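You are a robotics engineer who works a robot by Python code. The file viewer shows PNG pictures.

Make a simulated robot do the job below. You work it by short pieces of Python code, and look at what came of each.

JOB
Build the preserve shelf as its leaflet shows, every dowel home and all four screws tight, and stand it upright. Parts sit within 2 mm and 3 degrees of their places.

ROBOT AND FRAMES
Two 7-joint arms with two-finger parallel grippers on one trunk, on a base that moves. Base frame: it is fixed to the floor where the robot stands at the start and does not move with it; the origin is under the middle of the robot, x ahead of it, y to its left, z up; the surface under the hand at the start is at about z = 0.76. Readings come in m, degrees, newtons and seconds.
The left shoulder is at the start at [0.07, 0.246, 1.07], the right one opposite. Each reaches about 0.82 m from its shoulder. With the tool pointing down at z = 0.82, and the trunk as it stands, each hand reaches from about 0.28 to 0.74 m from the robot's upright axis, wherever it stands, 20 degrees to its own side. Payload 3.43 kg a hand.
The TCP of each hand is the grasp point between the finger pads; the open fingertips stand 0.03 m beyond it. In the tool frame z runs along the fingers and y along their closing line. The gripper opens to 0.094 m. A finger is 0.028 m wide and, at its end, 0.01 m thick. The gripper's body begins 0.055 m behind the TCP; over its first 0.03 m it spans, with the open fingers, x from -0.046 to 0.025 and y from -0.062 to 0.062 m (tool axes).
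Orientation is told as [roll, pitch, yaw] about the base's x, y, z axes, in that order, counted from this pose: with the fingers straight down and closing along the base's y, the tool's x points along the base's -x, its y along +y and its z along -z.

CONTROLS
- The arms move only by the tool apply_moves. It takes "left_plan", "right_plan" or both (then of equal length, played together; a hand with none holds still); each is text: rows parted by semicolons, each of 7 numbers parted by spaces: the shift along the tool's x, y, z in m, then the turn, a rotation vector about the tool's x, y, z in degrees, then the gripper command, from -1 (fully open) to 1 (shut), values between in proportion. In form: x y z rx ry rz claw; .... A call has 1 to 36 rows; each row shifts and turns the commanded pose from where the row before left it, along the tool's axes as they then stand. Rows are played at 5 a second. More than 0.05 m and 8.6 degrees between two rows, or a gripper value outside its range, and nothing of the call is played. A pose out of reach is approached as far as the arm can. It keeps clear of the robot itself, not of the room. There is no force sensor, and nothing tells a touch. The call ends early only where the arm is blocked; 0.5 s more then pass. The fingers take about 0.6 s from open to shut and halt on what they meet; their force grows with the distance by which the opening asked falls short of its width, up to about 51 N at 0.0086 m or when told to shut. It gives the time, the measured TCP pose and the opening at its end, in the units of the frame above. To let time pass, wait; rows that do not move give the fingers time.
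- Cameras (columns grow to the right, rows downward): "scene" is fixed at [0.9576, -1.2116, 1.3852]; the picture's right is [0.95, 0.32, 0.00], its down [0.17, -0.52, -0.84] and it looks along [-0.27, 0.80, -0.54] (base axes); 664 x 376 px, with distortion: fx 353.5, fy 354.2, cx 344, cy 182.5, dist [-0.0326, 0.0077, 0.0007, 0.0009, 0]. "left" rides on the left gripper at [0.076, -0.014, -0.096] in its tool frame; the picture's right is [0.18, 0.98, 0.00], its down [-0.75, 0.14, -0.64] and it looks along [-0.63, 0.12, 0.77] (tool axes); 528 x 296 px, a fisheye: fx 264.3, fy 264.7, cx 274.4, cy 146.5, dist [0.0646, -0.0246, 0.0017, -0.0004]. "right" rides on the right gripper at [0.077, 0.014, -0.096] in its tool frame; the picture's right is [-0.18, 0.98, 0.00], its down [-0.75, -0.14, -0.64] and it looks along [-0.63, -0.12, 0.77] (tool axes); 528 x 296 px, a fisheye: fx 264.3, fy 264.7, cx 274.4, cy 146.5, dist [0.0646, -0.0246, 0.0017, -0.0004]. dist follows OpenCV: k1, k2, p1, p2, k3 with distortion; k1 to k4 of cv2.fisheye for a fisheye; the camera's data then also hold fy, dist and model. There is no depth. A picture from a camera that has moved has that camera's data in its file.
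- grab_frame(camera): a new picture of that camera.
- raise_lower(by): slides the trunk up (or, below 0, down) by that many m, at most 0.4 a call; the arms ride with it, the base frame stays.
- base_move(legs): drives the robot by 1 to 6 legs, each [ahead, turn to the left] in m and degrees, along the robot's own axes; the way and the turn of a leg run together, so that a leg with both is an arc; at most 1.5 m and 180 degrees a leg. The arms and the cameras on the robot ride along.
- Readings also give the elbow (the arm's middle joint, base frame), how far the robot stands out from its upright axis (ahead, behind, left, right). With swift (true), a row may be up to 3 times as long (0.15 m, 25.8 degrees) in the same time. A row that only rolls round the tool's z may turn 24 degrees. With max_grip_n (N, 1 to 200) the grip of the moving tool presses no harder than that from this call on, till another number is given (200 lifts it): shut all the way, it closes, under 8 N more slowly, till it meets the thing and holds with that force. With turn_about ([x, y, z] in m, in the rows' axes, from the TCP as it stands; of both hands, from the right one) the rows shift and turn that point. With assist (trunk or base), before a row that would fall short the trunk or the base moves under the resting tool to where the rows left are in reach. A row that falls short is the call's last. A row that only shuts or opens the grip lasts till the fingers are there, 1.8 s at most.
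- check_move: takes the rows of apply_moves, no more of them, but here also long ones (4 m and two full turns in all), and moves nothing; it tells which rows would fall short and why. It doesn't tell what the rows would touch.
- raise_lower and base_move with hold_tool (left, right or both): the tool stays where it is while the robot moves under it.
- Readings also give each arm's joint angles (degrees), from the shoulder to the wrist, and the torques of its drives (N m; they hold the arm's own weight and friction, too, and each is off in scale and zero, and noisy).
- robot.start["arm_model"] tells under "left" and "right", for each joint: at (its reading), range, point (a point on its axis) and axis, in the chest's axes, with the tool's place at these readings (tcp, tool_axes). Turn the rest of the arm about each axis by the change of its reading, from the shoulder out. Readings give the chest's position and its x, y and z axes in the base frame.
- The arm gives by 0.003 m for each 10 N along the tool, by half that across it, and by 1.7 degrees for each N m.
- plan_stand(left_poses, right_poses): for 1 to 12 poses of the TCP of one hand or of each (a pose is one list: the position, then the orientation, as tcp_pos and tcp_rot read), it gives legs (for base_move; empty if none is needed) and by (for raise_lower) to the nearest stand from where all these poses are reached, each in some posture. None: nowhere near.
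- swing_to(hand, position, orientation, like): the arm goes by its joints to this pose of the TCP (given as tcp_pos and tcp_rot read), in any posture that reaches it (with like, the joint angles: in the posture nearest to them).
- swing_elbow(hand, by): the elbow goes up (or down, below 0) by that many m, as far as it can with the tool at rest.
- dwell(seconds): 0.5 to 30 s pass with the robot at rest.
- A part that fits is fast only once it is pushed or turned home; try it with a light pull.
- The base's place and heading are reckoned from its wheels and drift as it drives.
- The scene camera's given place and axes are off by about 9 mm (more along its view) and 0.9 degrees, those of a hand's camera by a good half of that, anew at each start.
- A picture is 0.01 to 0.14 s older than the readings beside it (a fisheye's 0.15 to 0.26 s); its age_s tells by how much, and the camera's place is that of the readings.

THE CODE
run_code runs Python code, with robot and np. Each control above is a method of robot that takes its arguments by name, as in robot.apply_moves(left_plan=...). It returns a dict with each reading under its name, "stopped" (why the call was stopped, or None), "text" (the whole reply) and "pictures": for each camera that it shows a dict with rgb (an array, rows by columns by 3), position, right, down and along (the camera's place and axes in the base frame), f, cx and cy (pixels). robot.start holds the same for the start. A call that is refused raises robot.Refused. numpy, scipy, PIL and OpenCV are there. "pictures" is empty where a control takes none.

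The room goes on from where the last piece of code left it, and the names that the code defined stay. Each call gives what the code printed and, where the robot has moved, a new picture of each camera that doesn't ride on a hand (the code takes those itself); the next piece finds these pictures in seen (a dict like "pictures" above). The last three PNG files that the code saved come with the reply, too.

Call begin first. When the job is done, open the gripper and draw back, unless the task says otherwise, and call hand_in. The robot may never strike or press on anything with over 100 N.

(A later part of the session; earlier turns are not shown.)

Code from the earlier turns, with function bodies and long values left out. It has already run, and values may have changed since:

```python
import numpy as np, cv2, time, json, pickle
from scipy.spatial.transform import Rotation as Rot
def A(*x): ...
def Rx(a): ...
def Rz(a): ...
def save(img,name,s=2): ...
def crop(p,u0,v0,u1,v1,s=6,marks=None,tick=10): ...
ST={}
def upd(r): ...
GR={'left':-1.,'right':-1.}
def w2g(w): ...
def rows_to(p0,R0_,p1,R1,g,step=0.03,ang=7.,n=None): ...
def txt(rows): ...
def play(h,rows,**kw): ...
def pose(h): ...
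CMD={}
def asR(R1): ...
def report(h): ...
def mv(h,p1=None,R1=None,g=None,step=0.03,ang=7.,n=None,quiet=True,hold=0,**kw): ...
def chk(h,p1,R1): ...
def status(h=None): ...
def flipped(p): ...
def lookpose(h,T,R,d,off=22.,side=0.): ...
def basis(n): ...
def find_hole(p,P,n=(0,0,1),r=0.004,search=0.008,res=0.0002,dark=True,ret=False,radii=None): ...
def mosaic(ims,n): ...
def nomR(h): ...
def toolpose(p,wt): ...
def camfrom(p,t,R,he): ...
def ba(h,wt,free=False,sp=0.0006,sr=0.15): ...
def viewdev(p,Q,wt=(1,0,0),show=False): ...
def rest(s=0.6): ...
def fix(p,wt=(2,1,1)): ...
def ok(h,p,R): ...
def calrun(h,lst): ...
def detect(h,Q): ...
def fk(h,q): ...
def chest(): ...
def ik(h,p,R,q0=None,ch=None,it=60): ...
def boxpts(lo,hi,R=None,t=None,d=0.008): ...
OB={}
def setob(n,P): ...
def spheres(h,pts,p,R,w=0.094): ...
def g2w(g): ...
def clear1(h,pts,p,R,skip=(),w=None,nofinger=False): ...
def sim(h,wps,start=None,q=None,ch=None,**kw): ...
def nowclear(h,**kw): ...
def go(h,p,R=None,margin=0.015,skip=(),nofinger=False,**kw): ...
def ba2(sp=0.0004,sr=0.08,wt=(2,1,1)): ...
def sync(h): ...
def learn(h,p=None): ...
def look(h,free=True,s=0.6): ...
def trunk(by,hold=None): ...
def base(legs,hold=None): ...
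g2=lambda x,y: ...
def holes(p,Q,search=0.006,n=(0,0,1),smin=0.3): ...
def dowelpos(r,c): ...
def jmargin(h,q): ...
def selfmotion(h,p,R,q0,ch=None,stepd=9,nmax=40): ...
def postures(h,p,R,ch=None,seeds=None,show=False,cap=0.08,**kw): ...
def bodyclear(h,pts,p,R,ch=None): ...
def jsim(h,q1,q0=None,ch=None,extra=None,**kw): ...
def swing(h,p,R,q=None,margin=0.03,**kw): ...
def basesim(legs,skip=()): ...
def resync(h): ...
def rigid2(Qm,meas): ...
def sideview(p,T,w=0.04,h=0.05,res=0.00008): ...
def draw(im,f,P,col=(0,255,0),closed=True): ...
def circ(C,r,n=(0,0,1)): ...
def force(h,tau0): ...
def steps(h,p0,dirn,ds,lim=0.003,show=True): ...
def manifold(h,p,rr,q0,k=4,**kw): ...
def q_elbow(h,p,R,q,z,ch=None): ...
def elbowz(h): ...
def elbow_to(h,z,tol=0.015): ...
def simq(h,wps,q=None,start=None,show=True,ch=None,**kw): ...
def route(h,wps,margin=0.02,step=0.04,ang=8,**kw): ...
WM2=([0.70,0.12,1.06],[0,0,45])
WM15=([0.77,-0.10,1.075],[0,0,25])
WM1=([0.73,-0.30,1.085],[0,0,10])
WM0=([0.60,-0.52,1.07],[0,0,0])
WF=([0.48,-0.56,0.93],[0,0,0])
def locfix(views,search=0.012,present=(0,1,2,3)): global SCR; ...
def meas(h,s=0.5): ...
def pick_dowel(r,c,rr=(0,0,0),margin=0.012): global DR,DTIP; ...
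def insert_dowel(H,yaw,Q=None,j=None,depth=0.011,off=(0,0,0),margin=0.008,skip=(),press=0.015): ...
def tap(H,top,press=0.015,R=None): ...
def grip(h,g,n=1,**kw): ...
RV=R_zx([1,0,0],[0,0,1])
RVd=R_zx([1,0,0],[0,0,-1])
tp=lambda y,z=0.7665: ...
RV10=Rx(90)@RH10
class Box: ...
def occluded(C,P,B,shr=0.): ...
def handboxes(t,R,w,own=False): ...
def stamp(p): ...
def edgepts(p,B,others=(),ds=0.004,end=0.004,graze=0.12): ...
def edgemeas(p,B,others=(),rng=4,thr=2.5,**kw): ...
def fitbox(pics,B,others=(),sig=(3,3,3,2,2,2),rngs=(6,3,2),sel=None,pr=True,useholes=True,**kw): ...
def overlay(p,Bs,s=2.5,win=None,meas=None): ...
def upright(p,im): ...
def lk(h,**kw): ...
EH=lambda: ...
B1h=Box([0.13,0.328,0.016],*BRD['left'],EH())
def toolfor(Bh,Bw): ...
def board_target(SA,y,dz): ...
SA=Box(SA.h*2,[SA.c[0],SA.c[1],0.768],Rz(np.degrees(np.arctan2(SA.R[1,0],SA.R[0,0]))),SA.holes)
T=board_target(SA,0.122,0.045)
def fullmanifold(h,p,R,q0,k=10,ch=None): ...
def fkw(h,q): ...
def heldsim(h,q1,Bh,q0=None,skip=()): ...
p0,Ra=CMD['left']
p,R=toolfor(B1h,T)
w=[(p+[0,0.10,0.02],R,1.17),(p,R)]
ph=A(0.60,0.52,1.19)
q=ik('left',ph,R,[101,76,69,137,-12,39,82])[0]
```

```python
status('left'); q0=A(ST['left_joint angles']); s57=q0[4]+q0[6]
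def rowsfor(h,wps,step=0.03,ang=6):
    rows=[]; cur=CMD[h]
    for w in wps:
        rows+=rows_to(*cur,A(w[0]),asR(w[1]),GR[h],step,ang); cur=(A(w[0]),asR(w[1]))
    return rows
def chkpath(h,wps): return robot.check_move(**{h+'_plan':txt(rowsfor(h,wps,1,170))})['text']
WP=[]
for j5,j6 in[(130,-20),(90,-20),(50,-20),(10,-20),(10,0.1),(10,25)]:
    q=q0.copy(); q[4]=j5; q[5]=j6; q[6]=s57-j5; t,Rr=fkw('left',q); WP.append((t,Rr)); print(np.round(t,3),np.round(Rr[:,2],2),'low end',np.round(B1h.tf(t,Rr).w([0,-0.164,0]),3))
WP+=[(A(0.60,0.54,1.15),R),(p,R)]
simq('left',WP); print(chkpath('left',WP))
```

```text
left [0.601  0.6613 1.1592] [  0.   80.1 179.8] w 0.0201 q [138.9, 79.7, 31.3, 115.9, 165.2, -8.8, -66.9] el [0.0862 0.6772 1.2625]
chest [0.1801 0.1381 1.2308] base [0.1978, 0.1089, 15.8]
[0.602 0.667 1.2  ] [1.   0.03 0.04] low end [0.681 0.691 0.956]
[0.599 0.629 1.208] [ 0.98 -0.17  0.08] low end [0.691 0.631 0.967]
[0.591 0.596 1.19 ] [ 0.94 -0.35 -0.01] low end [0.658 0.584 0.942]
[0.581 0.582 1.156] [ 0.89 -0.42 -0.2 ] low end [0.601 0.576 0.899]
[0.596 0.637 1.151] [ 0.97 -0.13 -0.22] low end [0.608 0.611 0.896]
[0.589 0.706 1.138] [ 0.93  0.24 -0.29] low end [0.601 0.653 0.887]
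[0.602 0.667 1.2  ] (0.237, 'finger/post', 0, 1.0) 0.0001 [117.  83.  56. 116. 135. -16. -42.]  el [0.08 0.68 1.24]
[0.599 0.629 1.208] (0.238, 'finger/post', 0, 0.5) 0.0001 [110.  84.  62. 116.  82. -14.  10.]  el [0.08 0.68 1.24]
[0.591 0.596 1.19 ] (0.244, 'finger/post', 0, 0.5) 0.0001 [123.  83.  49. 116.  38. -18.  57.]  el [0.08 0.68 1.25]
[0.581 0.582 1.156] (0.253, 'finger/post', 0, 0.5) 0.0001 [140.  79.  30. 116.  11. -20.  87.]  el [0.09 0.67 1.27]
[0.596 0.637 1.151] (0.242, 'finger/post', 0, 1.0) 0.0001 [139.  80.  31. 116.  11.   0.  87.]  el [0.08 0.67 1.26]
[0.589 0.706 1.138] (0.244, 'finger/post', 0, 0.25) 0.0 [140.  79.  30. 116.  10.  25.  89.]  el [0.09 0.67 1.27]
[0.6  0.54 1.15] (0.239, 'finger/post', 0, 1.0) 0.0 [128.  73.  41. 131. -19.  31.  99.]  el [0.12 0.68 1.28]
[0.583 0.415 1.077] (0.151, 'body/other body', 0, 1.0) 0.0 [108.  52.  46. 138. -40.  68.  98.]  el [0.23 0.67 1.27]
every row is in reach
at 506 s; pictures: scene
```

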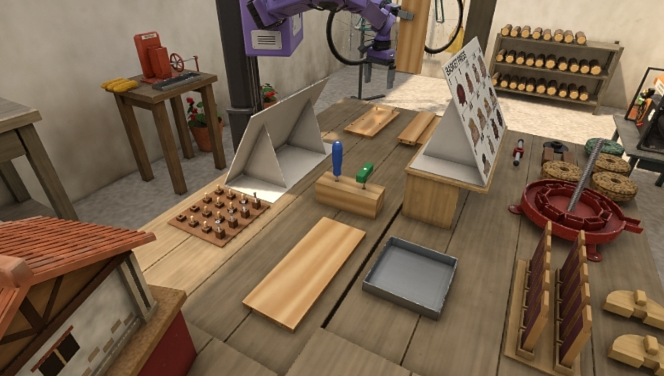

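```python
def path(h,wps,step=0.03,ang=6,**kw):
    r=play(h,rowsfor(h,wps,step,ang),**kw); CMD[h]=(A(wps[-1][0]),asR(wps[-1][1]))
    if r['stopped'] or np.linalg.norm(pose(h)[0]-CMD[h][0])>0.006:
        report(h)
        if r['stopped']: sync(h); raise RuntimeError(r['stopped'])
path('left',WP[:-1],0.02,4); status('left')
print(simq('left',[(p,R)])); go('left',p,R,step=0.02); status('left')
setob('board',T.pts())
Tl=SA.w([0,0.122,0.04])
for rr,d,off in[([0,-25,90],0.27,16),([0,-25,135],0.25,16),([0,-25,150],0.25,16),([0,-25,60],0.27,16)]:
    pp,RR=lookpose('right',Tl,rr,d,off); print(rr,pp,sim('right',[(pp,RR)],skip=('table',)))
```

```text
left [0.6    0.5405 1.1499] [  1.2  80.1 178.7] w 0.0201 q [124.5, 74.3, 44.6, 131.1, -16.6, 30.8, 95.8] el [0.1146 0.6786 1.2693]
chest [0.1809 0.1401 1.2318] base [0.1978, 0.1089, 15.8]
[0.583 0.415 1.077] (0.151, 'body/other body', 0, 1.0) 0.0 [105.  53.  49. 138. -40.  68.  96.]  el [0.23 0.67 1.26]
((0.151, 'body/other body', 0, 1.0), 0, np.float64(6.088044359452283))
left [0.5837 0.4143 1.0774] [  0.9  80.3 178.4] w 0.0201 q [105.9, 53.1, 48.7, 138.1, -39.0, 67.5, 96.2] el [0.2266 0.6654 1.263 ]
chest [0.1808 0.1398 1.2318] base [0.1978, 0.1089, 15.8]
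[0, -25, 90] [0.6051 0.3229 0.9317] ((0.05, 'body/other body', 0, 1.0), 0.0, array([ 95.,  30.,  63., 108., -88., -48.,  28.]))
[0, -25, 135] [0.662  0.357  0.9185] ((0.006, 'finger/board', 0, 1.0), 0.0, array([ 81.,  20.,  79.,  74., -50., -72., -45.]))
[0, -25, 150] [0.6752 0.3721 0.9185] ((0.003, 'body/board', 0, 1.0), 0.0001, array([ 79.,  12.,  82.,  58., -43., -86., -60.]))
[0, -25, 60] [0.5601 0.3382 0.9317] ((-0.002, 'body/other body', 0, 1.0), 0.0, array([ 102.,   17.,   57.,  114., -104.,  -57.,   90.]))
at 516 s; pictures: scene
```

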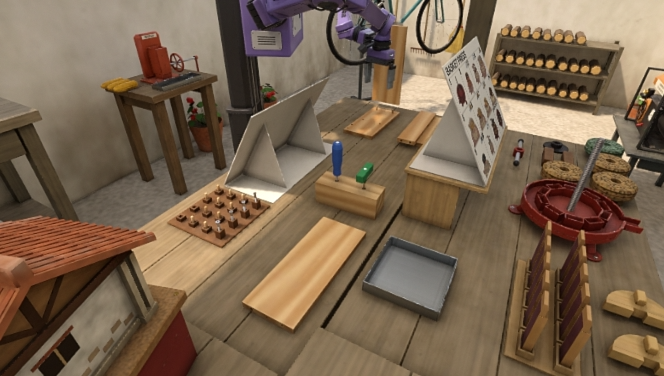

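```python
V1=lookpose('right',Tl,[0,-35,90],0.28,20); V2=lookpose('right',Tl+[0.02,-0.01,0],[0,-35,135],0.29,20)
PS=[]
for v in(V1,V2):
    print(v[0],sim('right',[v],skip=('table',))); go('right',*v,margin=0.02,skip=('table',)); PS.append(lk('right'))
tl,Rl=meas('left'); B1=B1h.tf(*CMD['left']); print(B1); report('left')
for P in PS:
    s=fitbox([P],SA,[B1],sig=(3,3,.4,.1,.1,2)); b=fitbox([P],B1,[SA],sig=(3,3,1,1,1,0.5)); print(s,b)
SAf=fitbox(PS,SA,[B1],sig=(3,3,.4,.1,.1,2)); B1f=fitbox(PS,B1,[SA],sig=(3,3,2,1,1,1)); print(SAf,B1f)
save(mosaic([upright(P,overlay(P,[SAf,B1f],2.2,meas=B1f.M[i][1])) for i,P in enumerate(PS)],1),'a.png',1)
```

```text
[0.6077 0.3047 0.9353] ((0.074, 'finger/board', 0, 1.0), 0.0, array([  93.,   40.,   63.,  114., -100.,  -37.,   27.]))
[0.7116 0.3181 0.9411] ((0.053, 'finger/board', 0, 0.5), 0.0001, array([ 81.,  27.,  81.,  68., -35., -77., -60.]))
Box c=[611.2 414.4 985. ] mm R=[90.    0.   -2.45]
left at [0.5838 0.4143 1.0773] [  0.7  80.1 178.3] err mm [ 0.3 -1.1  0.5] deg [-0.1  0.2  0.1] w 0.0201
fit dx [-0.05  0.74  0.84  0.02 -0.03  0.03] sd [0.37 0.34 0.33 0.1  0.1  0.17] n 65 holes 1 med 0.06
fit dx [ 2.31 -0.8   1.09  0.11 -0.15 -0.05] sd [0.23 0.64 0.29 0.35 0.11 0.29] n 85 holes 0 med 0.11
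Box c=[605.9 293.2 768.8] mm R=[ 0.02 -0.03 -2.42] Box c=[613.5 413.6 986.1] mm R=[90.12 -0.14 -2.5 ]
fit dx [0.37 0.77 0.63 0.03 0.02 0.12] sd [0.46 0.43 0.41 0.1  0.1  0.16] n 97 holes 1 med 0.05
fit dx [ 1.71 -0.66  1.22 -0.21 -0.17  0.04] sd [0.46 0.58 0.73 0.27 0.19 0.22] n 130 holes 0 med 0.14
Box c=[606.4 293.3 768.6] mm R=[ 0.03  0.03 -2.33] Box c=[612.9 413.7 986.2] mm R=[89.8  -0.18 -2.4 ]
fit dx [0.22 0.96 0.5  0.06 0.03 0.11] sd [0.24 0.15 0.2  0.1  0.08 0.12] n 162 holes 2 med 0.07
fit dx [ 2.09 -0.99  1.66 -0.22 -0.15 -0.06] sd [0.16 0.29 0.15 0.15 0.09 0.08] n 215 holes 0 med 0.20
Box c=[606.2 293.4 768.5] mm R=[ 0.06  0.03 -2.34] Box c=[613.3 413.4 986.7] mm R=[89.79 -0.16 -2.51]
at 522 s; pictures: scene, a.png
```

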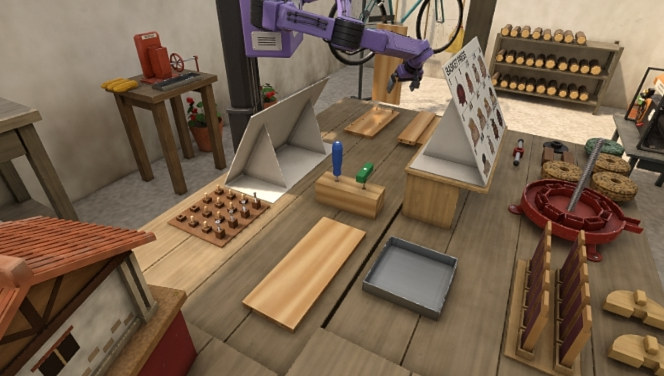

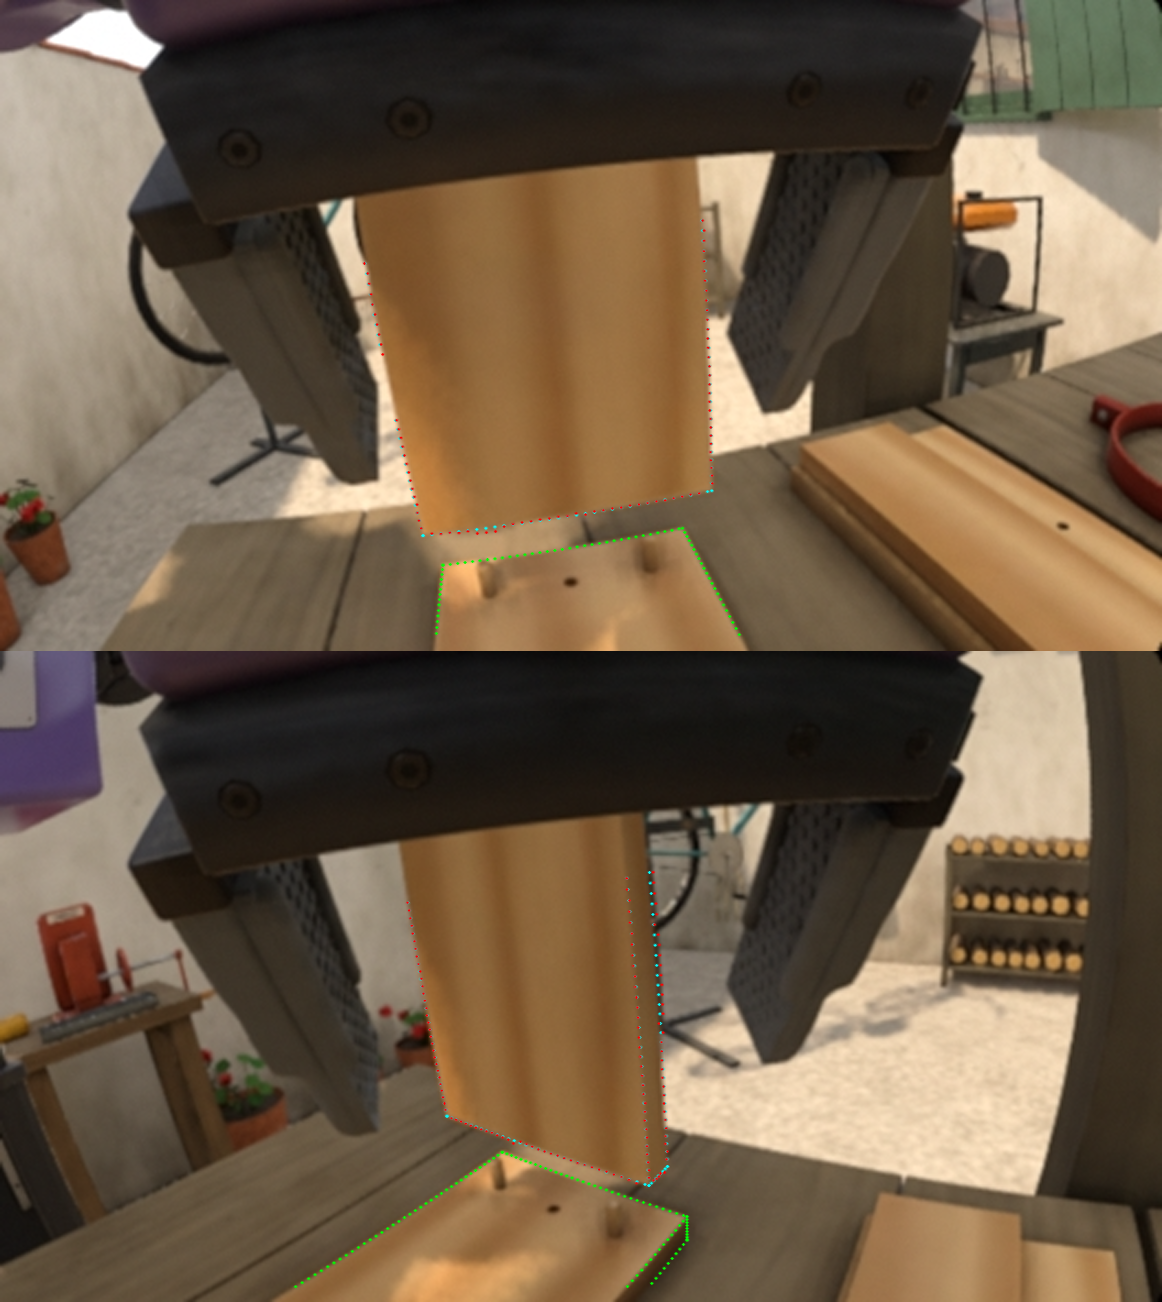

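```python
def reljoint(S,B,y,x=0,end=-1):
    e=S.l(B.w([0,end*B.h[1],0]))-[x,y,0.008]; a=Rot.from_matrix(S.R.T@B.R@Rx(90).T).as_rotvec(degrees=True); return e*1e3,a
def correct(h,S,B,y,dz,x=0,k=1.):
    "move the hand so that the measured board B comes square over row y with its end dz above the face"
    t,R=CMD[h]; Bh=B.inv(t,R); Tt=Box(B.h*2,S.w([x,y,0.008+B.h[1]+dz]),S.R@Rx(90),B.holes); return toolfor(Bh,Tt),Tt
print(reljoint(SAf,B1f,0.122))
(p,R),T=correct('left',SAf,B1f,0.122,0.022); mv('left',p,R,step=0.008); setob('board',T.pts())
def jointviews(S,B,views,others=(),sb=(2,2,1.5,.5,.5,.5),h='right',skip=('table',)):
    PS=[]
    for v in views:
        go(h,*v,margin=0.02,skip=skip); PS.append(lk(h))
    Sf=fitbox(PS,S,[B]+list(others),sig=(2,2,.5,.1,.1,1),rngs=(4,2,2)); Bf=fitbox(PS,B,[S]+list(others),sig=sb,rngs=(4,2,2)); return Sf,Bf,PS
SAf,B1f,PS=jointviews(SAf,T,[V2,V1]); print(reljoint(SAf,B1f,0.122))
for P in PS:
    s=fitbox([P],SAf,[B1f],sig=(1,1,.4,.1,.1,.3),pr=False,rngs=(2,2)); b=fitbox([P],B1f,[SAf],sig=(1,1,.4,.2,.2,.2),pr=False,rngs=(2,2)); print(reljoint(s,b,0.122))
```

```text
(array([ 2.6268, -2.4251, 46.0409]), array([-0.2713, -0.1935, -0.173 ]))
fit dx [-0.02 -0.25  0.07  0.01 -0.01 -0.09] sd [0.26 0.19 0.16 0.09 0.08 0.13] n 98 holes 2 med 0.06
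fit dx [-0.4  -0.11  0.13  0.19  0.07 -0.29] sd [0.12 0.2  0.17 0.11 0.07 0.06] n 235 holes 0 med 0.14
(array([-0.798 ,  0.6692, 22.0421]), array([ 0.1828,  0.0884, -0.2061]))
(array([-0.9573,  0.7418, 21.7572]), array([ 0.1628,  0.1028, -0.1724]))
(array([-0.7222,  1.6796, 21.644 ]), array([ 0.1197,  0.1662, -0.1654]))
at 527 s; pictures: scene
```

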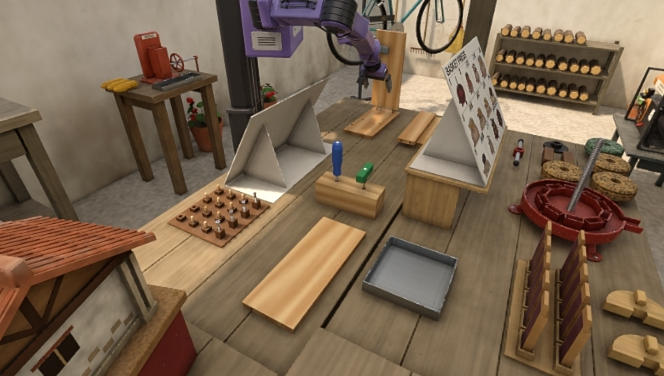

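```python
d=SAf.R@A(0.0008,-0.0008,-0.001); mv('left',CMD['left'][0]+d); B1f=Box(B1f.h*2,B1f.c+d,B1f.R,B1f.holes)
SAf,B1f,PS=jointviews(SAf,B1f,[V1,V2]); e,a=reljoint(SAf,B1f,0.122); print(e,a)
if np.abs(e[:2]).max()<0.7:
    p0=CMD['left'][0]-SAf.R@A(e[0]*.6,e[1]*.6,0)*1e-3; gap0=e[2]
    print(steps('left',p0,[0,0,-1],np.arange(0.001,0.0131,0.001),0.003))
    P=lk('right'); Bn=Box(B1f.h*2,B1f.c+pose('left')[0]-p0,B1f.R,B1f.holes)
    s=fitbox([P],SAf,[Bn],sig=(1,1,.4,.1,.1,.3),rngs=(3,2)); b=fitbox([P],Bn,[SAf],sig=(1,1,2,.5,.5,.3),rngs=(3,2)); print(reljoint(s,b,0.122))
    save(upright(P,overlay(P,[s,b],5,win=(180,20,380,150))),'a.png',1)
```

```text
fit dx [-0.31  0.23 -0.11 -0.02  0.03 -0.08] sd [0.26 0.2  0.17 0.09 0.08 0.14] n 97 holes 2 med 0.06
fit dx [ 0.48  1.18 -0.36 -0.08  0.13  0.03] sd [0.12 0.21 0.17 0.12 0.07 0.07] n 243 holes 0 med 0.16
[ 0.1932  0.606  20.8368] [ 0.1224  0.1871 -0.0956]
1.0 z 1.0535 err [-0.4  0.1  2.6] F [-3.  2.  2.] w 0.0201 
2.0 z 1.0507 err [ 0.9 -1.1  0.8] F [ 1. -1. -1.] w 0.0201 
3.0 z 1.0500 err [ 0.8 -0.1  1.1] F [0. 0. 0.] w 0.0201 
4.0 z 1.0490 err [1.4 0.1 1.1] F [ 1.  0. -1.] w 0.0201 
5.0 z 1.0485 err [1.  0.1 1.6] F [-1.  0.  3.] w 0.0201 
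6.0 z 1.0476 err [-0.1 -0.7  1.7] F [-3.  1.  7.] w 0.0201 
7.0 z 1.0472 err [-0.5 -0.9  2.3] F [-3.  1.  9.] w 0.0201 
8.0 z 1.0462 err [-0.1  0.9  2.3] F [-2.  2.  9.] w 0.0201 
9.0 z 1.0458 err [0.1 1.  2.9] F [-3.  2. 11.] w 0.0201 
10.0 z 1.0469 err [-0.8 -0.1  5. ] F [-4.  3. 13.] w 0.0201 
(np.float64(0.010000000000000002), np.float64(0.0049961527170026))
fit dx [ 0.72  0.1  -0.17 -0.01 -0.03 -0.02] sd [0.42 0.58 0.34 0.09 0.1  0.16] n 64 holes 0 med 0.06
fit dx [-0.01 -0.07 -1.78 -0.05 -0.28  0.16] sd [0.38 0.46 0.71 0.21 0.16 0.17] n 152 holes 0 med 0.13
(array([-0.6333,  0.1213, 14.0395]), array([ 0.0902, -0.065 ,  0.09  ]))
at 538 s; pictures: scene, a.png
```

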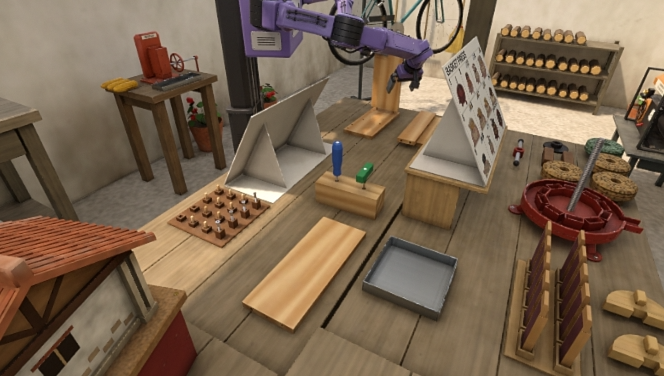

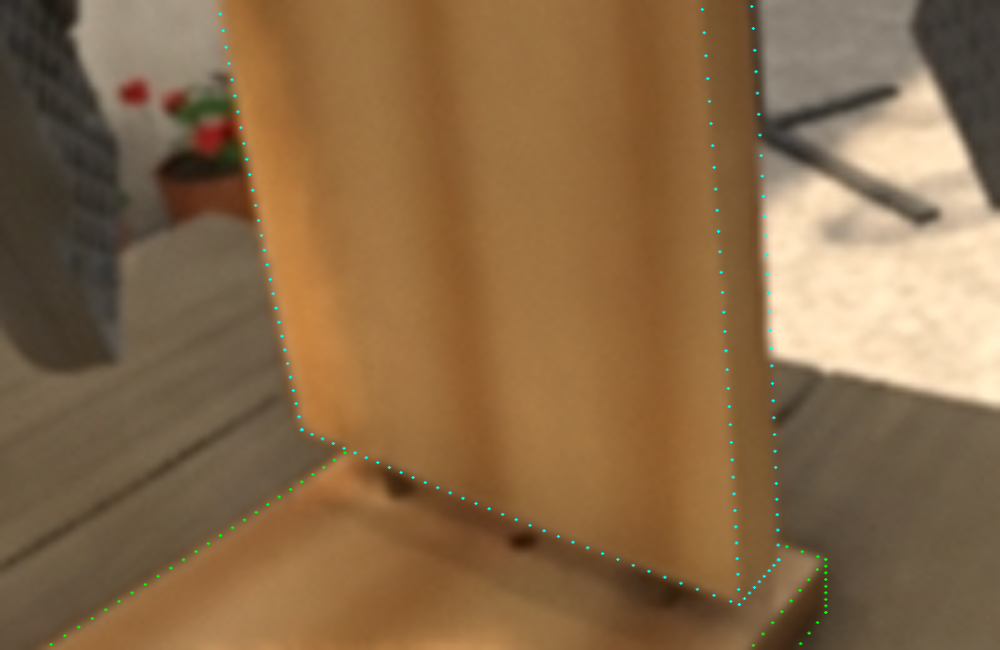

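```python
print(steps('left',p0,[0,0,-1],np.arange(0.012,0.0301,0.002),0.009)); report('left')
def gapcheck(S,B,y,sb=(1,1,3,.5,.5,.3),x=0,others=(),win=(180,20,380,150)):
    P=lk('right'); s=fitbox([P],S,[B]+list(others),sig=(1.5,1.5,.3,.1,.1,.5),rngs=(3,2),pr=False); b=fitbox([P],B,[s]+list(others),sig=sb,rngs=(4,2,2),pr=False); print(reljoint(s,b,y,x))
    return s,b,upright(P,overlay(P,[s,b],5,win=win))
Bn=Box(B1f.h*2,b.c+[0,0,pose('left')[0][2]-1.0462],b.R,B1f.holes)
s,b,im=gapcheck(s,Bn,0.122); save(im,'a.png',1)
```

```text
12.0 z 1.0450 err [ 0.4 -1.3  5.1] F [-2.  2.  4.] w 0.0201 
14.0 z 1.0435 err [-1.1  0.1  5.6] F [-3.  2.  7.] w 0.0201 
16.0 z 1.0445 err [-1.4 -2.   8.6] F [-3.  2. 10.] w 0.0201 
18.0 z 1.0448 err [-1.7  0.3 10.9] F [-4.  3. 13.] w 0.0201 
(np.float64(0.018000000000000002), np.float64(0.010896152717002616))
left at [0.5807 0.4157 1.0448] [ -2.5  80.4 175.2] err mm [-1.7  0.3 10.9] deg [ 0.1 -0.3 -0.1] w 0.0201
(array([-1.0001,  0.7399, 11.1392]), array([ 0.262 , -0.0434,  0.04  ]))
at 540 s; pictures: scene, a.png
```

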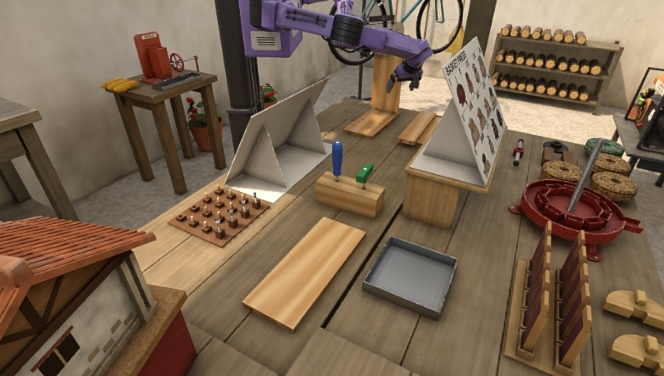

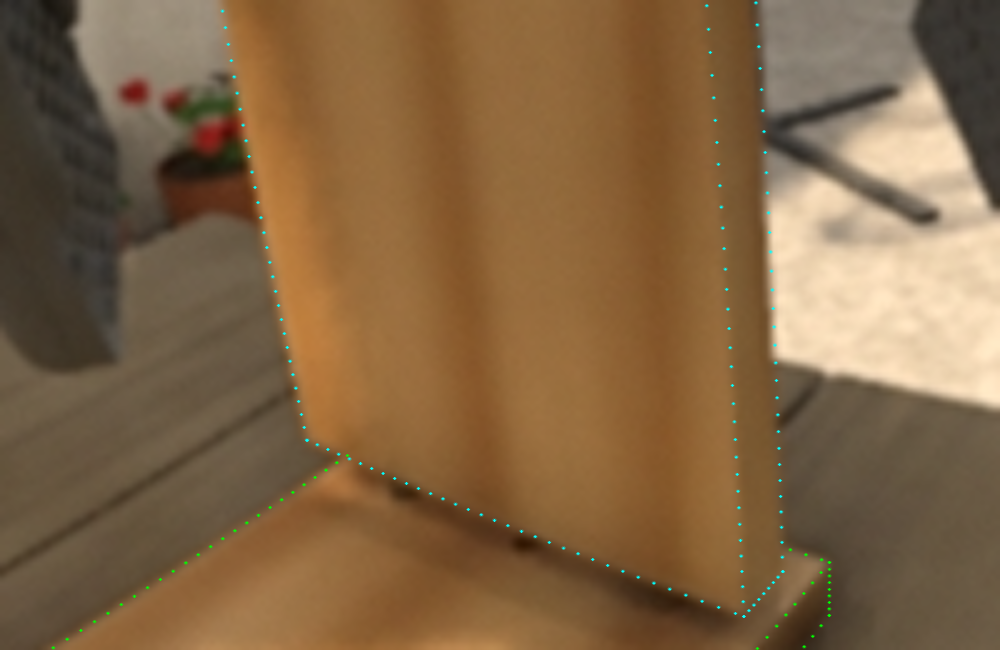

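```python
SAf,B1f=s,b
mv('left',CMD['left'][0]+[0,0,0.0095],step=0.003); grip('left',w2g(0.036),2); rest(); report('left')
s,b,im=gapcheck(SAf,B1f,0.122); SAf,B1f=s,b; setob('board',b.pts())
Tp=b.w([0,0.164,0]); print(Tp)
w=[([0.70,0.26,1.05],[0,0,100]),([0.66,0.28,1.19],[0,0,90]),(Tp+[0,0,0.06],[0,0,87.5])]
GR['right']=1; print(simq('right',w,skip=('table',)))
route('right',w,skip=('table',)); P=lk('right'); status('right')
bb=fitbox([P],b,[s],sig=(2,2,1,.5,.5,.5)); print(bb.w([0,0.164,0]))
save(upright(P,overlay(P,[s,bb],2.5)),'a.png',1)
```

```text
left at [0.5829 0.4153 1.0441] [ -1.2  80.1 176.2] err mm [ 0.5 -0.1  0.7] deg [-0.1 -0.  -0.3] w 0.0363
(array([-1.1929,  0.6756, 10.8232]), array([ 0.0294, -0.0858,  0.2963]))
[0.6097 0.4157 1.1153]
[0.7  0.26 1.05] (0.077, 'finger/board', 0, 0.14) 0.0 [118.  25.  56.  92. -40. -83.   3.]  el [ 0.61 -0.05  1.34]
[0.66 0.28 1.19] (0.099, 'body/board', 0, 0.17) 0.0 [134.  21.  60.  90. -19. -98.  18.]  el [ 0.57 -0.04  1.41]
[0.61  0.416 1.175] (0.03, 'finger/board', 0, 1.0) 0.0 [ 126.   -5.   63.   65.  -14. -100.   25.]  el [0.54 0.09 1.39]
((0.03, 'finger/board', 0, 1.0), 0, np.float64(17.931101297995337))
right [0.6089 0.4156 1.1736] [ 0.3 -0.1 87.6] w 0.0 q [125.1, -4.6, 63.8, 64.8, -14.9, -100.0, 25.6] el [0.5447 0.0876 1.3855]
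chest [0.1802 0.1385 1.2297] base [0.1978, 0.1089, 15.8]
fit dx [ 2.42 -0.55  0.11  0.1  -0.48 -0.32] sd [0.23 0.2  0.15 0.08 0.09 0.06] n 164 holes 2 med 0.07
[0.6108 0.4149 1.1154]
at 549 s; pictures: scene, a.png
```

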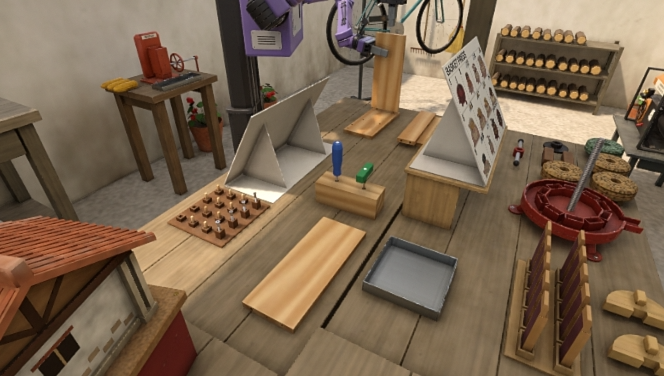

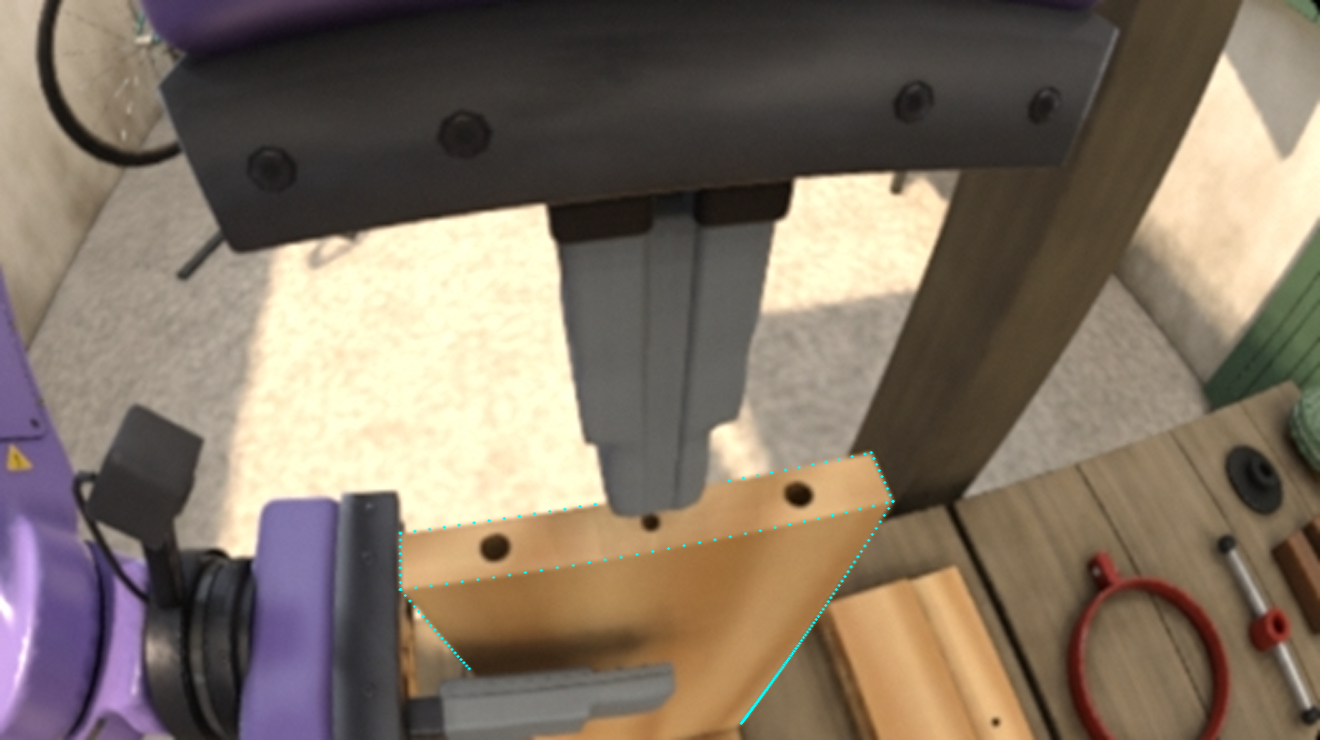

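```python
def press(h,p0,zhome,maxerr=0.022,dstep=0.003,extra=0.004,comp=0.5,show=True):
    "push straight down from contact at p0 until the tool stops near zhome or the give reaches maxerr"
    R=CMD[h][1]; mv(h,p0+[0,0,0.002],step=0.01); rest(0.5); tau0=A(ST[h+'_joint torques']); z=p0[2]; lat=np.zeros(2); hist=[]; log=[]
    while True:
        z-=dstep; tgt=A(p0[0]-lat[0],p0[1]-lat[1],z); r=play(h,rows_to(*CMD[h],tgt,R,GR[h],0.003)); CMD[h]=(tgt,R)
        if r['stopped']: sync(h); print(log); return None
        t=pose(h)[0]; err=t[2]-z; hist.append(t[2]); F=force(h,tau0)
        lat=lat+comp*np.clip(t[:2]-p0[:2],-0.002,0.002)*(np.abs(t[:2]-p0[:2])>0.001)
        log.append('%.1f/%.0fmm/%.0fN(%.0f,%.0f)'%((t[2]-zhome)*1e3,err*1e3,F[2],(t[0]-p0[0])*1e3,(t[1]-p0[1])*1e3))
        n=int(np.ceil(extra/dstep))+1
        if err+dstep>maxerr+0.001 or (t[2]<zhome+0.0015 and len(hist)>n and hist[-n-1]-hist[-1]<0.0006): break
    t,_=meas(h); print(' '.join(log)); print('end over home %.1f mm, give %.1f'%((t[2]-zhome)*1e3,(t[2]-z)*1e3))
    mv(h,A(p0[0],p0[1],t[2]+0.001),step=0.004); mv(h,A(p0[0],p0[1],t[2]+0.025)); return t[2]-zhome
Tp=bb.w([0,0.164,0]); press('right',Tp+[0,0,0.03],1.134)
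P=lk('right'); bb2=fitbox([P],Box(bb.h*2,bb.c-[0,0,0.008],bb.R,bb.holes),[s],sig=(3,3,4,.5,.5,.5),rngs=(8,4,2)); print(bb2.w([0,0.164,0]),bb2)
```

```text
11.7/3mm/8N(2,0) 11.7/6mm/15N(1,0) 10.3/8mm/19N(-1,-0) 10.1/11mm/24N(-1,-1) 10.5/14mm/29N(-2,-2) 10.0/17mm/34N(-1,0) 8.5/18mm/37N(-0,0) 7.5/20mm/41N(1,1)
end over home 7.8 mm, give 20.4
fit dx [-0.99  0.34  3.62 -0.1   0.    0.1 ] sd [0.25 0.23 0.15 0.09 0.1  0.06] n 154 holes 2 med 0.07
[0.6098 0.4155 1.111 ] Box c=[611.3 415.7 947. ] mm R=[90.09 -0.53 -2.5 ]
at 560 s; pictures: scene
```

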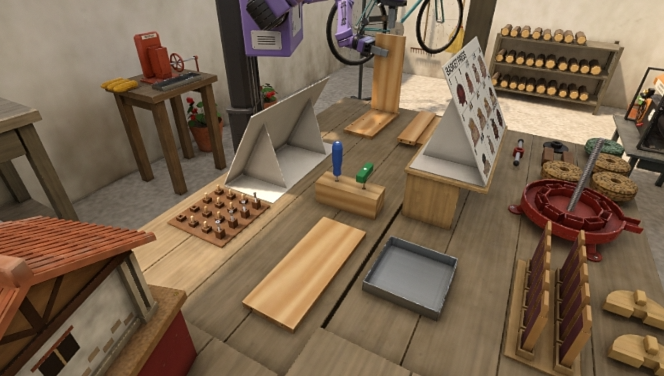

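```python
bb=bb2
press('right',bb.w([0.052,0.164,0])+[0,0,0.03],1.134,maxerr=0.02)
mv('right',bb.w([0,0.164,0])+[0,0,0.06]); P=lk('right'); bb2=fitbox([P],Box(bb.h*2,bb.c-[0,0,0.002],bb.R,bb.holes),[s],sig=(3,3,4,.5,1.5,.5),rngs=(8,4,2)); print(bb2.w([[-0.04,0.164,0],[0.04,0.164,0]]),bb2)
```

```text
8.4/4mm/7N(1,-0) 8.4/7mm/13N(1,-1) 8.3/10mm/20N(1,-0) 8.3/13mm/25N(1,-1) 8.3/16mm/30N(1,-1) 8.3/19mm/37N(1,-1)
end over home 8.0 mm, give 18.5
fit dx [ 0.23  0.29  1.19  0.01  0.19 -0.07] sd [0.26 0.24 0.15 0.09 0.11 0.06] n 160 holes 2 med 0.07
[[0.5706 0.4176 1.11  ]
 [0.6505 0.414  1.1105]] Box c=[611.5 416.  946.2] mm R=[90.1  -0.34 -2.57]
at 570 s; pictures: scene
```

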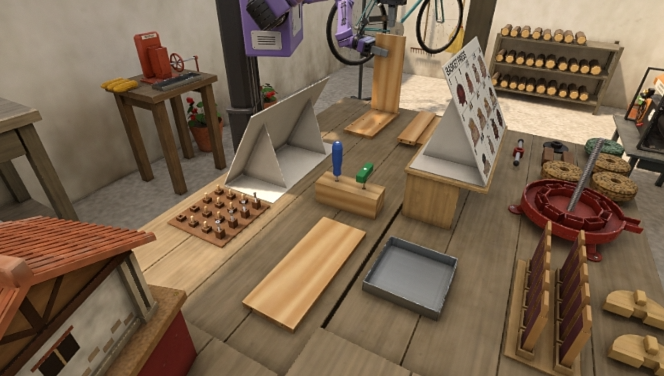

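```python
def play2(rl,rr,**kw):
    n=max(len(rl),len(rr)); rl=rl+[[0]*6+[GR['left']]]*(n-len(rl)); rr=rr+[[0]*6+[GR['right']]]*(n-len(rr))
    r=upd(robot.apply_moves(left_plan=txt(rl),right_plan=txt(rr),**kw)); ST['text']=r['text']
    if r['stopped']: print('STOPPED',r['stopped'])
    return r
def press2(p0,zhome,maxR=0.024,maxL=0.011,dstep=0.003,comp=0.5):
    R=CMD['right'][1]; mv('right',p0+[0,0,0.002],step=0.01); rest(0.5); tR=A(ST['right_joint torques']); tL=A(ST['left_joint torques'])
    l0,RL=CMD['left']; z=p0[2]; lat=np.zeros(2); hist=[]; log=[]; moved=0; dl=0; t00=None
    while True:
        z-=dstep; tgt=A(p0[0]-lat[0],p0[1]-lat[1],z); dl=min(dl+dstep,moved+maxL); tl=l0-[0,0,dl]
        r=play2(rows_to(*CMD['left'],tl,RL,GR['left'],n=1),rows_to(*CMD['right'],tgt,R,GR['right'],n=1)); CMD['right']=(tgt,R); CMD['left']=(tl,RL)
        if r['stopped']: sync('left'); sync('right'); print(log); return None
        t=pose('right')[0]; t00=t[2] if t00 is None else t00; err=t[2]-z; hist.append(t[2]); moved=max(0,t00-t[2])
        lat=lat+comp*np.clip(t[:2]-p0[:2],-0.002,0.002)*(np.abs(t[:2]-p0[:2])>0.001)
        log.append('%.1f/%.0fmm/%.0f+%.0fN'%((t[2]-zhome)*1e3,err*1e3,force('right',tR)[2],force('left',tL)[2]))
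        if err+dstep>maxR+0.001 or (t[2]<zhome+0.0018 and len(hist)>3 and abs(hist[-3]-hist[-1])<0.0004): break
    t,_=meas('right'); print(' '.join(log)); print('end over home %.1f mm'%((t[2]-zhome)*1e3))
    tl=l0-[0,0,max(0,t00-t[2])]; tgt=A(p0[0],p0[1],t[2]+0.001)
    play2(rows_to(*CMD['left'],tl,RL,GR['left'],n=5),rows_to(*CMD['right'],tgt,R,GR['right'],n=5)); CMD['right']=(tgt,R); CMD['left']=(tl,RL)
    mv('right',tgt+[0,0,0.025]); return t[2]-zhome
bb=bb2; print(grip('left',1,2)); rest(); report('left')
press2(bb.w([0,0.164,0])+[0,0,0.03],1.134)
P=lk('right'); bb2=fitbox([P],Box(bb.h*2,bb.c-[0,0,0.005],bb.R,bb.holes),[s],sig=(3,3,4,.5,1.5,.5),rngs=(8,4,2)); print(bb2.w([[-0.04,0.164,0],[0.04,0.164,0]]),bb2); report('left')
```

```text
0.0201
left at [0.5834 0.4152 1.044 ] [ -0.1  80.1 177.3] err mm [ 1.  -0.2  0.6] deg [-0.3  0.  -0.3] w 0.0201
9.1/6mm/8+9N 7.8/8mm/14+16N 6.6/9mm/20+22N 6.0/12mm/22+27N 5.6/14mm/26+29N 5.1/17mm/32+26N 2.6/17mm/36+26N 1.5/19mm/38+28N 1.2/22mm/44+27N 0.5/24mm/49+26N
end over home 0.2 mm
fit dx [-0.64 -0.91 -0.84  0.07 -0.16  0.  ] sd [0.37 0.34 0.16 0.12 0.15 0.08] n 153 holes 2 med 0.08
[[0.5695 0.4165 1.104 ]
 [0.6494 0.4129 1.1047]] Box c=[610.9 415.1 940.4] mm R=[90.18 -0.5  -2.57]
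left at [0.5824 0.4148 1.0359] [ -0.8  80.3 176.8] err mm [-0.  -0.6  1.4] deg [-0.2 -0.2 -0.1] w 0.0201
at 584 s; pictures: scene
```

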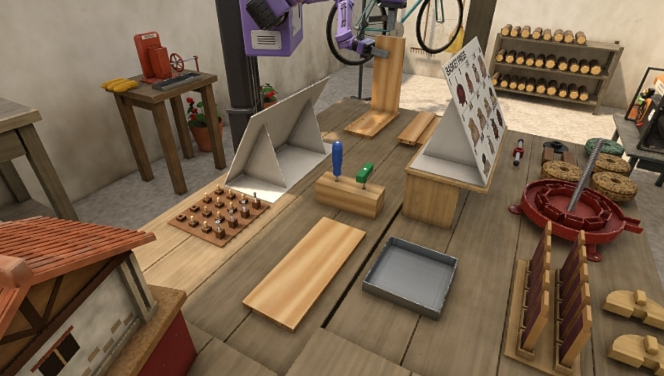

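```python
B1f=bb2; setob('board',B1f.pts())
route('right',[([0.66,0.28,1.19],[0,0,90]),([0.68,0.26,1.05],[0,0,100])],skip=('table',),g=-1)
Tj=SAf.w([0.03,0.114,0.008]); V3=lookpose('right',Tj,[0,-42,125],0.23,24); print(V3[0],sim('right',[V3],skip=('table',)))
go('right',*V3,skip=('table',),margin=0.02); s,b,im=gapcheck(SAf,B1f,0.122,sb=(1,1,1,.3,.3,.3)); P=lk('right')
save(np.hstack([upright(P,overlay(P,[],5,win=(190,0,350,110))),upright(P,overlay(P,[s,b],5,win=(190,0,350,110)))]),'a.png',1)
```

```text
[0.6844 0.348  0.8795] ((0.034, 'finger/board', 0, 1.0), 0.0001, array([ 73.,  25.,  81.,  67., -38., -60., -62.]))
(array([-0.5623,  0.6249,  1.0252]), array([ 0.1313, -0.3433,  0.2897]))
at 590 s; pictures: scene, a.png
```

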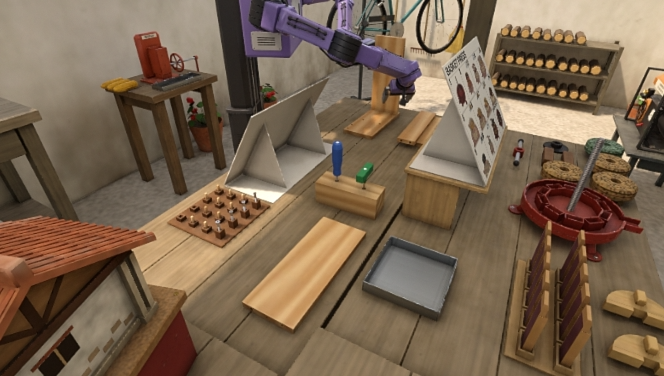

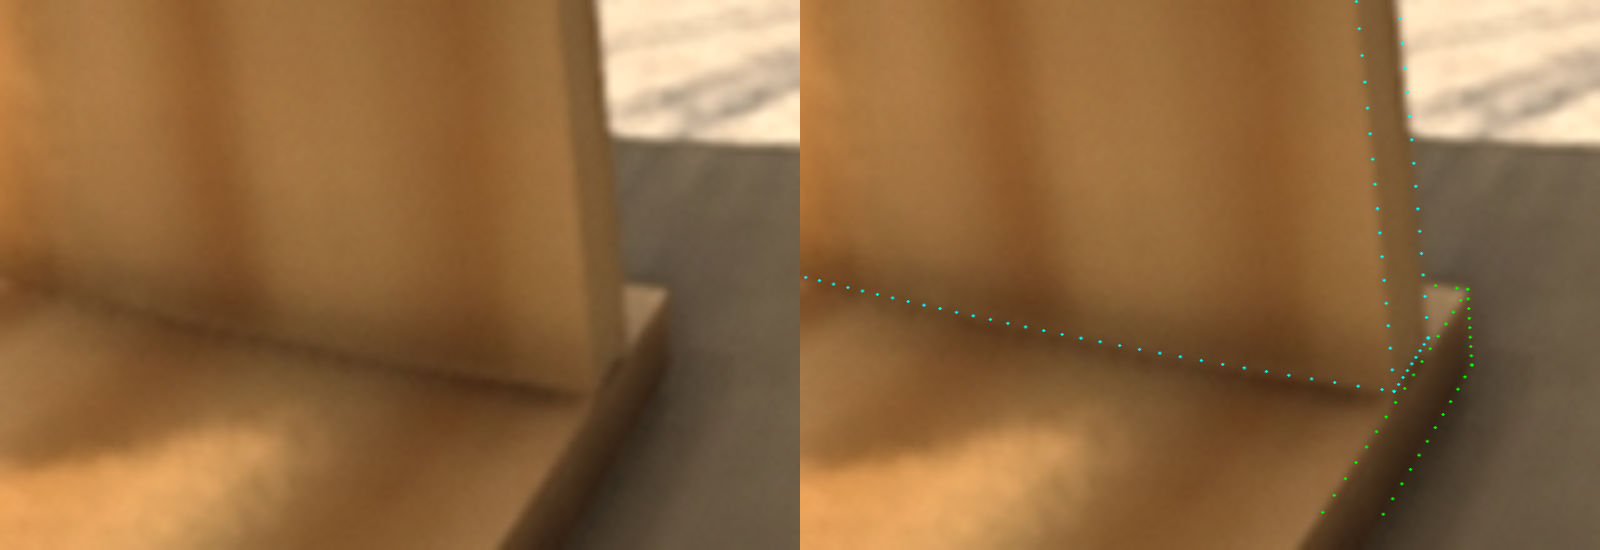

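```python
SAf,B1f=s,b
go('right',[0.70,0.25,0.98],[0,0,80],skip=('table',)); route('right',[WM2+(1.28,),WM15,WM1+(1.27,),WM0+(1.31,),WF]); status('right')
# assembly frame = side A's frame
yawA=np.degrees(np.arctan2(SAf.R[1,0],SAf.R[0,0])); SA=Box(SAf.h*2,[SAf.c[0],SAf.c[1],0.768],Rz(yawA),SAf.holes); print(SA)
Rf=SA.R@RVd; pf=SA.w([-0.065+0.042,0.122,0.132]); back=-Rf[:,2]
grip('left',w2g(0.05),2); t,R=CMD['left']
w=[(t+back*0.085,R),(pf+back*0.095+[0,0,0.07],SA.R@RV),(pf+back*0.095+[0,0,0.07],SA.R@Rx(90)@RV),(pf+back*0.095+[0,0,0.07],Rf),(pf+back*0.09,Rf),(pf,Rf),(pf+[0,0,0.09],Rf),(pf+[0,-0.02,0.1],SA.R@Rx(-90)@RVd),(pf+[0,-0.04,0.1],SA.R@RV),(pf+[0,-0.04,0.064],SA.R@RV)]
simq('left',w,skip=('board',)); print(chkpath('left',w))
```

```text
right [ 0.4806 -0.5601  0.9301] [0. 0. 0.] w 0.0936 q [83.1, 136.0, 69.1, 74.9, -55.5, -78.8, -17.9] el [ 0.2634 -0.3383  1.2471]
chest [0.1801 0.1369 1.2346] base [0.1978, 0.1089, 15.8]
Box c=[606.2 293.5 768. ] mm R=[ 0.    0.   -2.41]
[0.497 0.419 1.035] (0.238, 'body/table', 0, 0.25) 0.016 [105.  56.  28. 143. -67.  80. 102.]  el [0.22 0.67 1.27]
[0.493 0.42  0.97 ] (0.161, 'body/table', 0, 1.0) 0.0 [ 87.  50.  31. 132. -89.  94. 102.]  el [0.23 0.66 1.2 ]
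[0.493 0.42  0.97 ] (0.137, 'body/table', 0, 0.58) 0.0 [ 87.  50.  31. 132. -89.  95.  12.]  el [0.24 0.66 1.2 ]
[0.493 0.42  0.97 ] (0.108, 'cam/table', 0, 1.0) 0.0 [ 87.  50.  31. 132. -89.  95. -78.]  el [0.24 0.66 1.2 ]
[0.498 0.42  0.9  ] (0.038, 'cam/table', 0, 1.0) 0.0 [ 76.  42.  34. 118. -94. 100. -75.]  el [0.26 0.64 1.15]
[0.588 0.416 0.9  ] (0.038, 'cam/table', 0, 0.25) 0.0 [ 79.  32.  39. 107. -79.  91. -67.]  el [0.31 0.62 1.16]
[0.588 0.416 0.99 ] (0.061, 'cam/table', 0, 0.25) 0.0 [ 92.  40.  39. 122. -71.  86. -72.]  el [0.29 0.64 1.22]
[0.588 0.396 1.   ] (0.131, 'cam/table', 0, 0.08) 0.0 [ 83.  44.  51. 124. -70.  81.  11.]  el [0.27 0.65 1.19]
[0.588 0.376 1.   ] (0.167, 'body/table', 0, 0.33) 0.0 [ 72.  45.  62. 124. -70.  78.  95.]  el [0.26 0.65 1.15]
[0.588 0.376 0.964] (0.154, 'fore/table', 0, 1.0) 0.0 [ 68.  43.  60. 119. -75.  79.  98.]  el [0.26 0.64 1.14]
left hand would fall short: row 1 (row 1: joint 4 at its end (1 is at the shoulder); short by 0.02 m and 0.0 degrees; another posture of the arm reaches the last pose; with assist the robot looks for a place from which the rows are in reach)
at 607 s; pictures: scene
```

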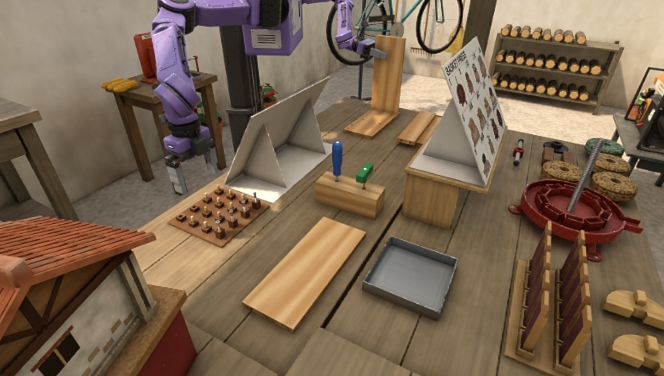

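```python
w=[(t+back*0.02+[0,0,-0.06],R)]+w[1:]
print(chkpath('left',w)); path('left',w[:2],0.02,5); path('left',w[2:4],0.02,8); path('left',w[4:5],0.02); P=lk('left')
sb=fitbox([P],Box(B1f.h*2,SA.w([0,0.122,0.172]),SA.R@Rx(90),B1f.holes),[SA],sig=(2,2,.3,.3,.3,.5)); print(sb)
path('left',w[5:6],0.015); print(grip('left',1,2)); rest(); report('left')
ASM=SA.inv(*CMD['left'])   # side A in the left tool's frame
mv('left',pf+[0,0,0.02],step=0.005); rest(1); report('left'); P=look('scene')
save(crop(P,320,10,450,150,6,tick=0),'a.png',1)
```

```text
every row is in reach
fit dx [ 2.15 -0.46 -0.   -0.07  0.03  0.01] sd [0.86 0.57 0.3  0.07 0.29 0.48] n 63 holes 0 med 0.15
Box c=[613.5 415.  940. ] mm R=[89.93  0.03 -2.4 ]
0.0201
left at [0.59   0.4165 0.9008] [-175.1  -89.8  172.6] err mm [1.7 0.1 0.8] deg [-0.  -0.2 -0.1] w 0.0201
left at [0.5883 0.4165 0.9206] [-156.   -89.9  153.5] err mm [-0.   0.1  0.6] deg [-0.  -0.1 -0.1] w 0.0201
at 624 s; pictures: scene, a.png
```

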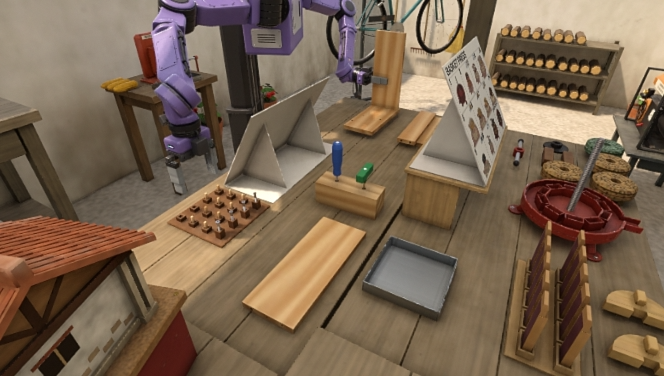

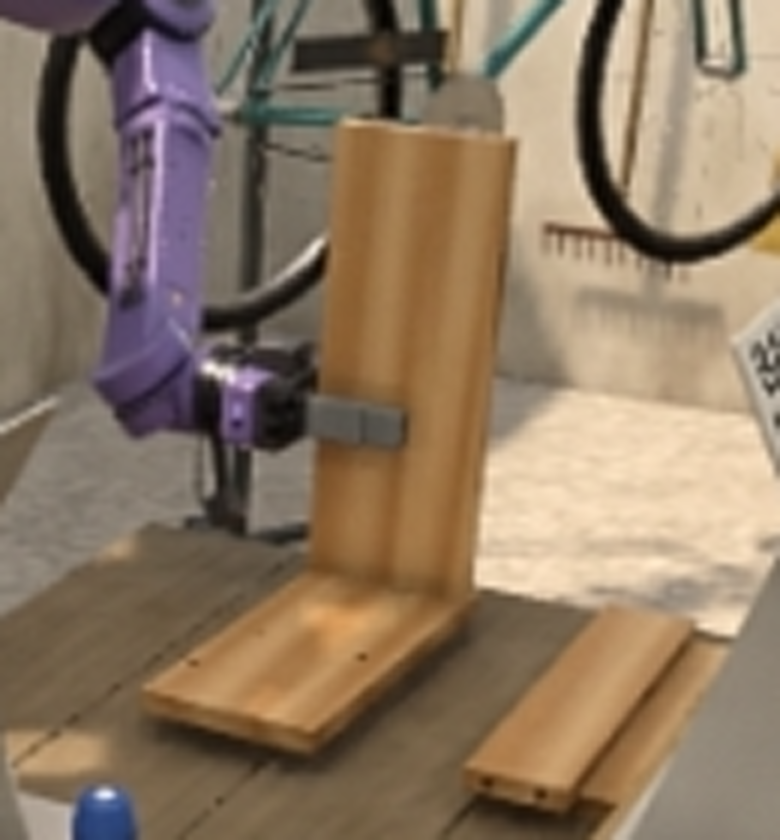

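```python
OB.pop('board',None)
path('left',[w[6]],0.015); path('left',[w[7]],0.02,3.5); rest(); report('left'); P1=look('scene')
path('left',[w[8]],0.02,3.5); rest(); report('left')
p0=A(w[9][0]); print(steps('left',p0,[0,0,-1],[-0.02,-0.008,-0.004,-0.002,0,0.001,0.002,0.003,0.004],0.002)); P2=look('scene')
save(mosaic([crop(P,320,0,470,150,5,tick=0) for P in(P1,P2)],2),'a.png',1)
```

```text
left at [0.5886 0.3966 1.0001] [-89.8   0.   87.7] err mm [0.3 0.2 0.1] deg [0.  0.2 0.1] w 0.0201
left at [0.5878 0.3757 0.9991] [143.6  89.9 -38.6] err mm [-0.5 -0.7 -0.9] deg [-0.1 -0.1  0.2] w 0.0201
-20.0 z 0.9852 err [-1.2 -1.5  1.2] F [-1.  2.  2.] w 0.0201 
-8.0 z 0.9714 err [-0.4  0.3 -0.6] F [-2.  2.  3.] w 0.0201 
-4.0 z 0.9673 err [-0.8 -1.3 -0.7] F [-1.  2.  2.] w 0.0201 
-2.0 z 0.9660 err [-0.8  0.5  0. ] F [-2.  2.  3.] w 0.0201 
0.0 z 0.9646 err [-1.  -1.5  0.6] F [-3.  3.  3.] w 0.0201 
1.0 z 0.9645 err [-0.8 -1.5  1.5] F [-1.  2.  5.] w 0.0201 
2.0 z 0.9645 err [-0.7 -1.6  2.5] F [0. 0. 9.] w 0.0201 
(0.002, np.float64(0.0025000000000000577))
at 644 s; pictures: scene, a.png
```

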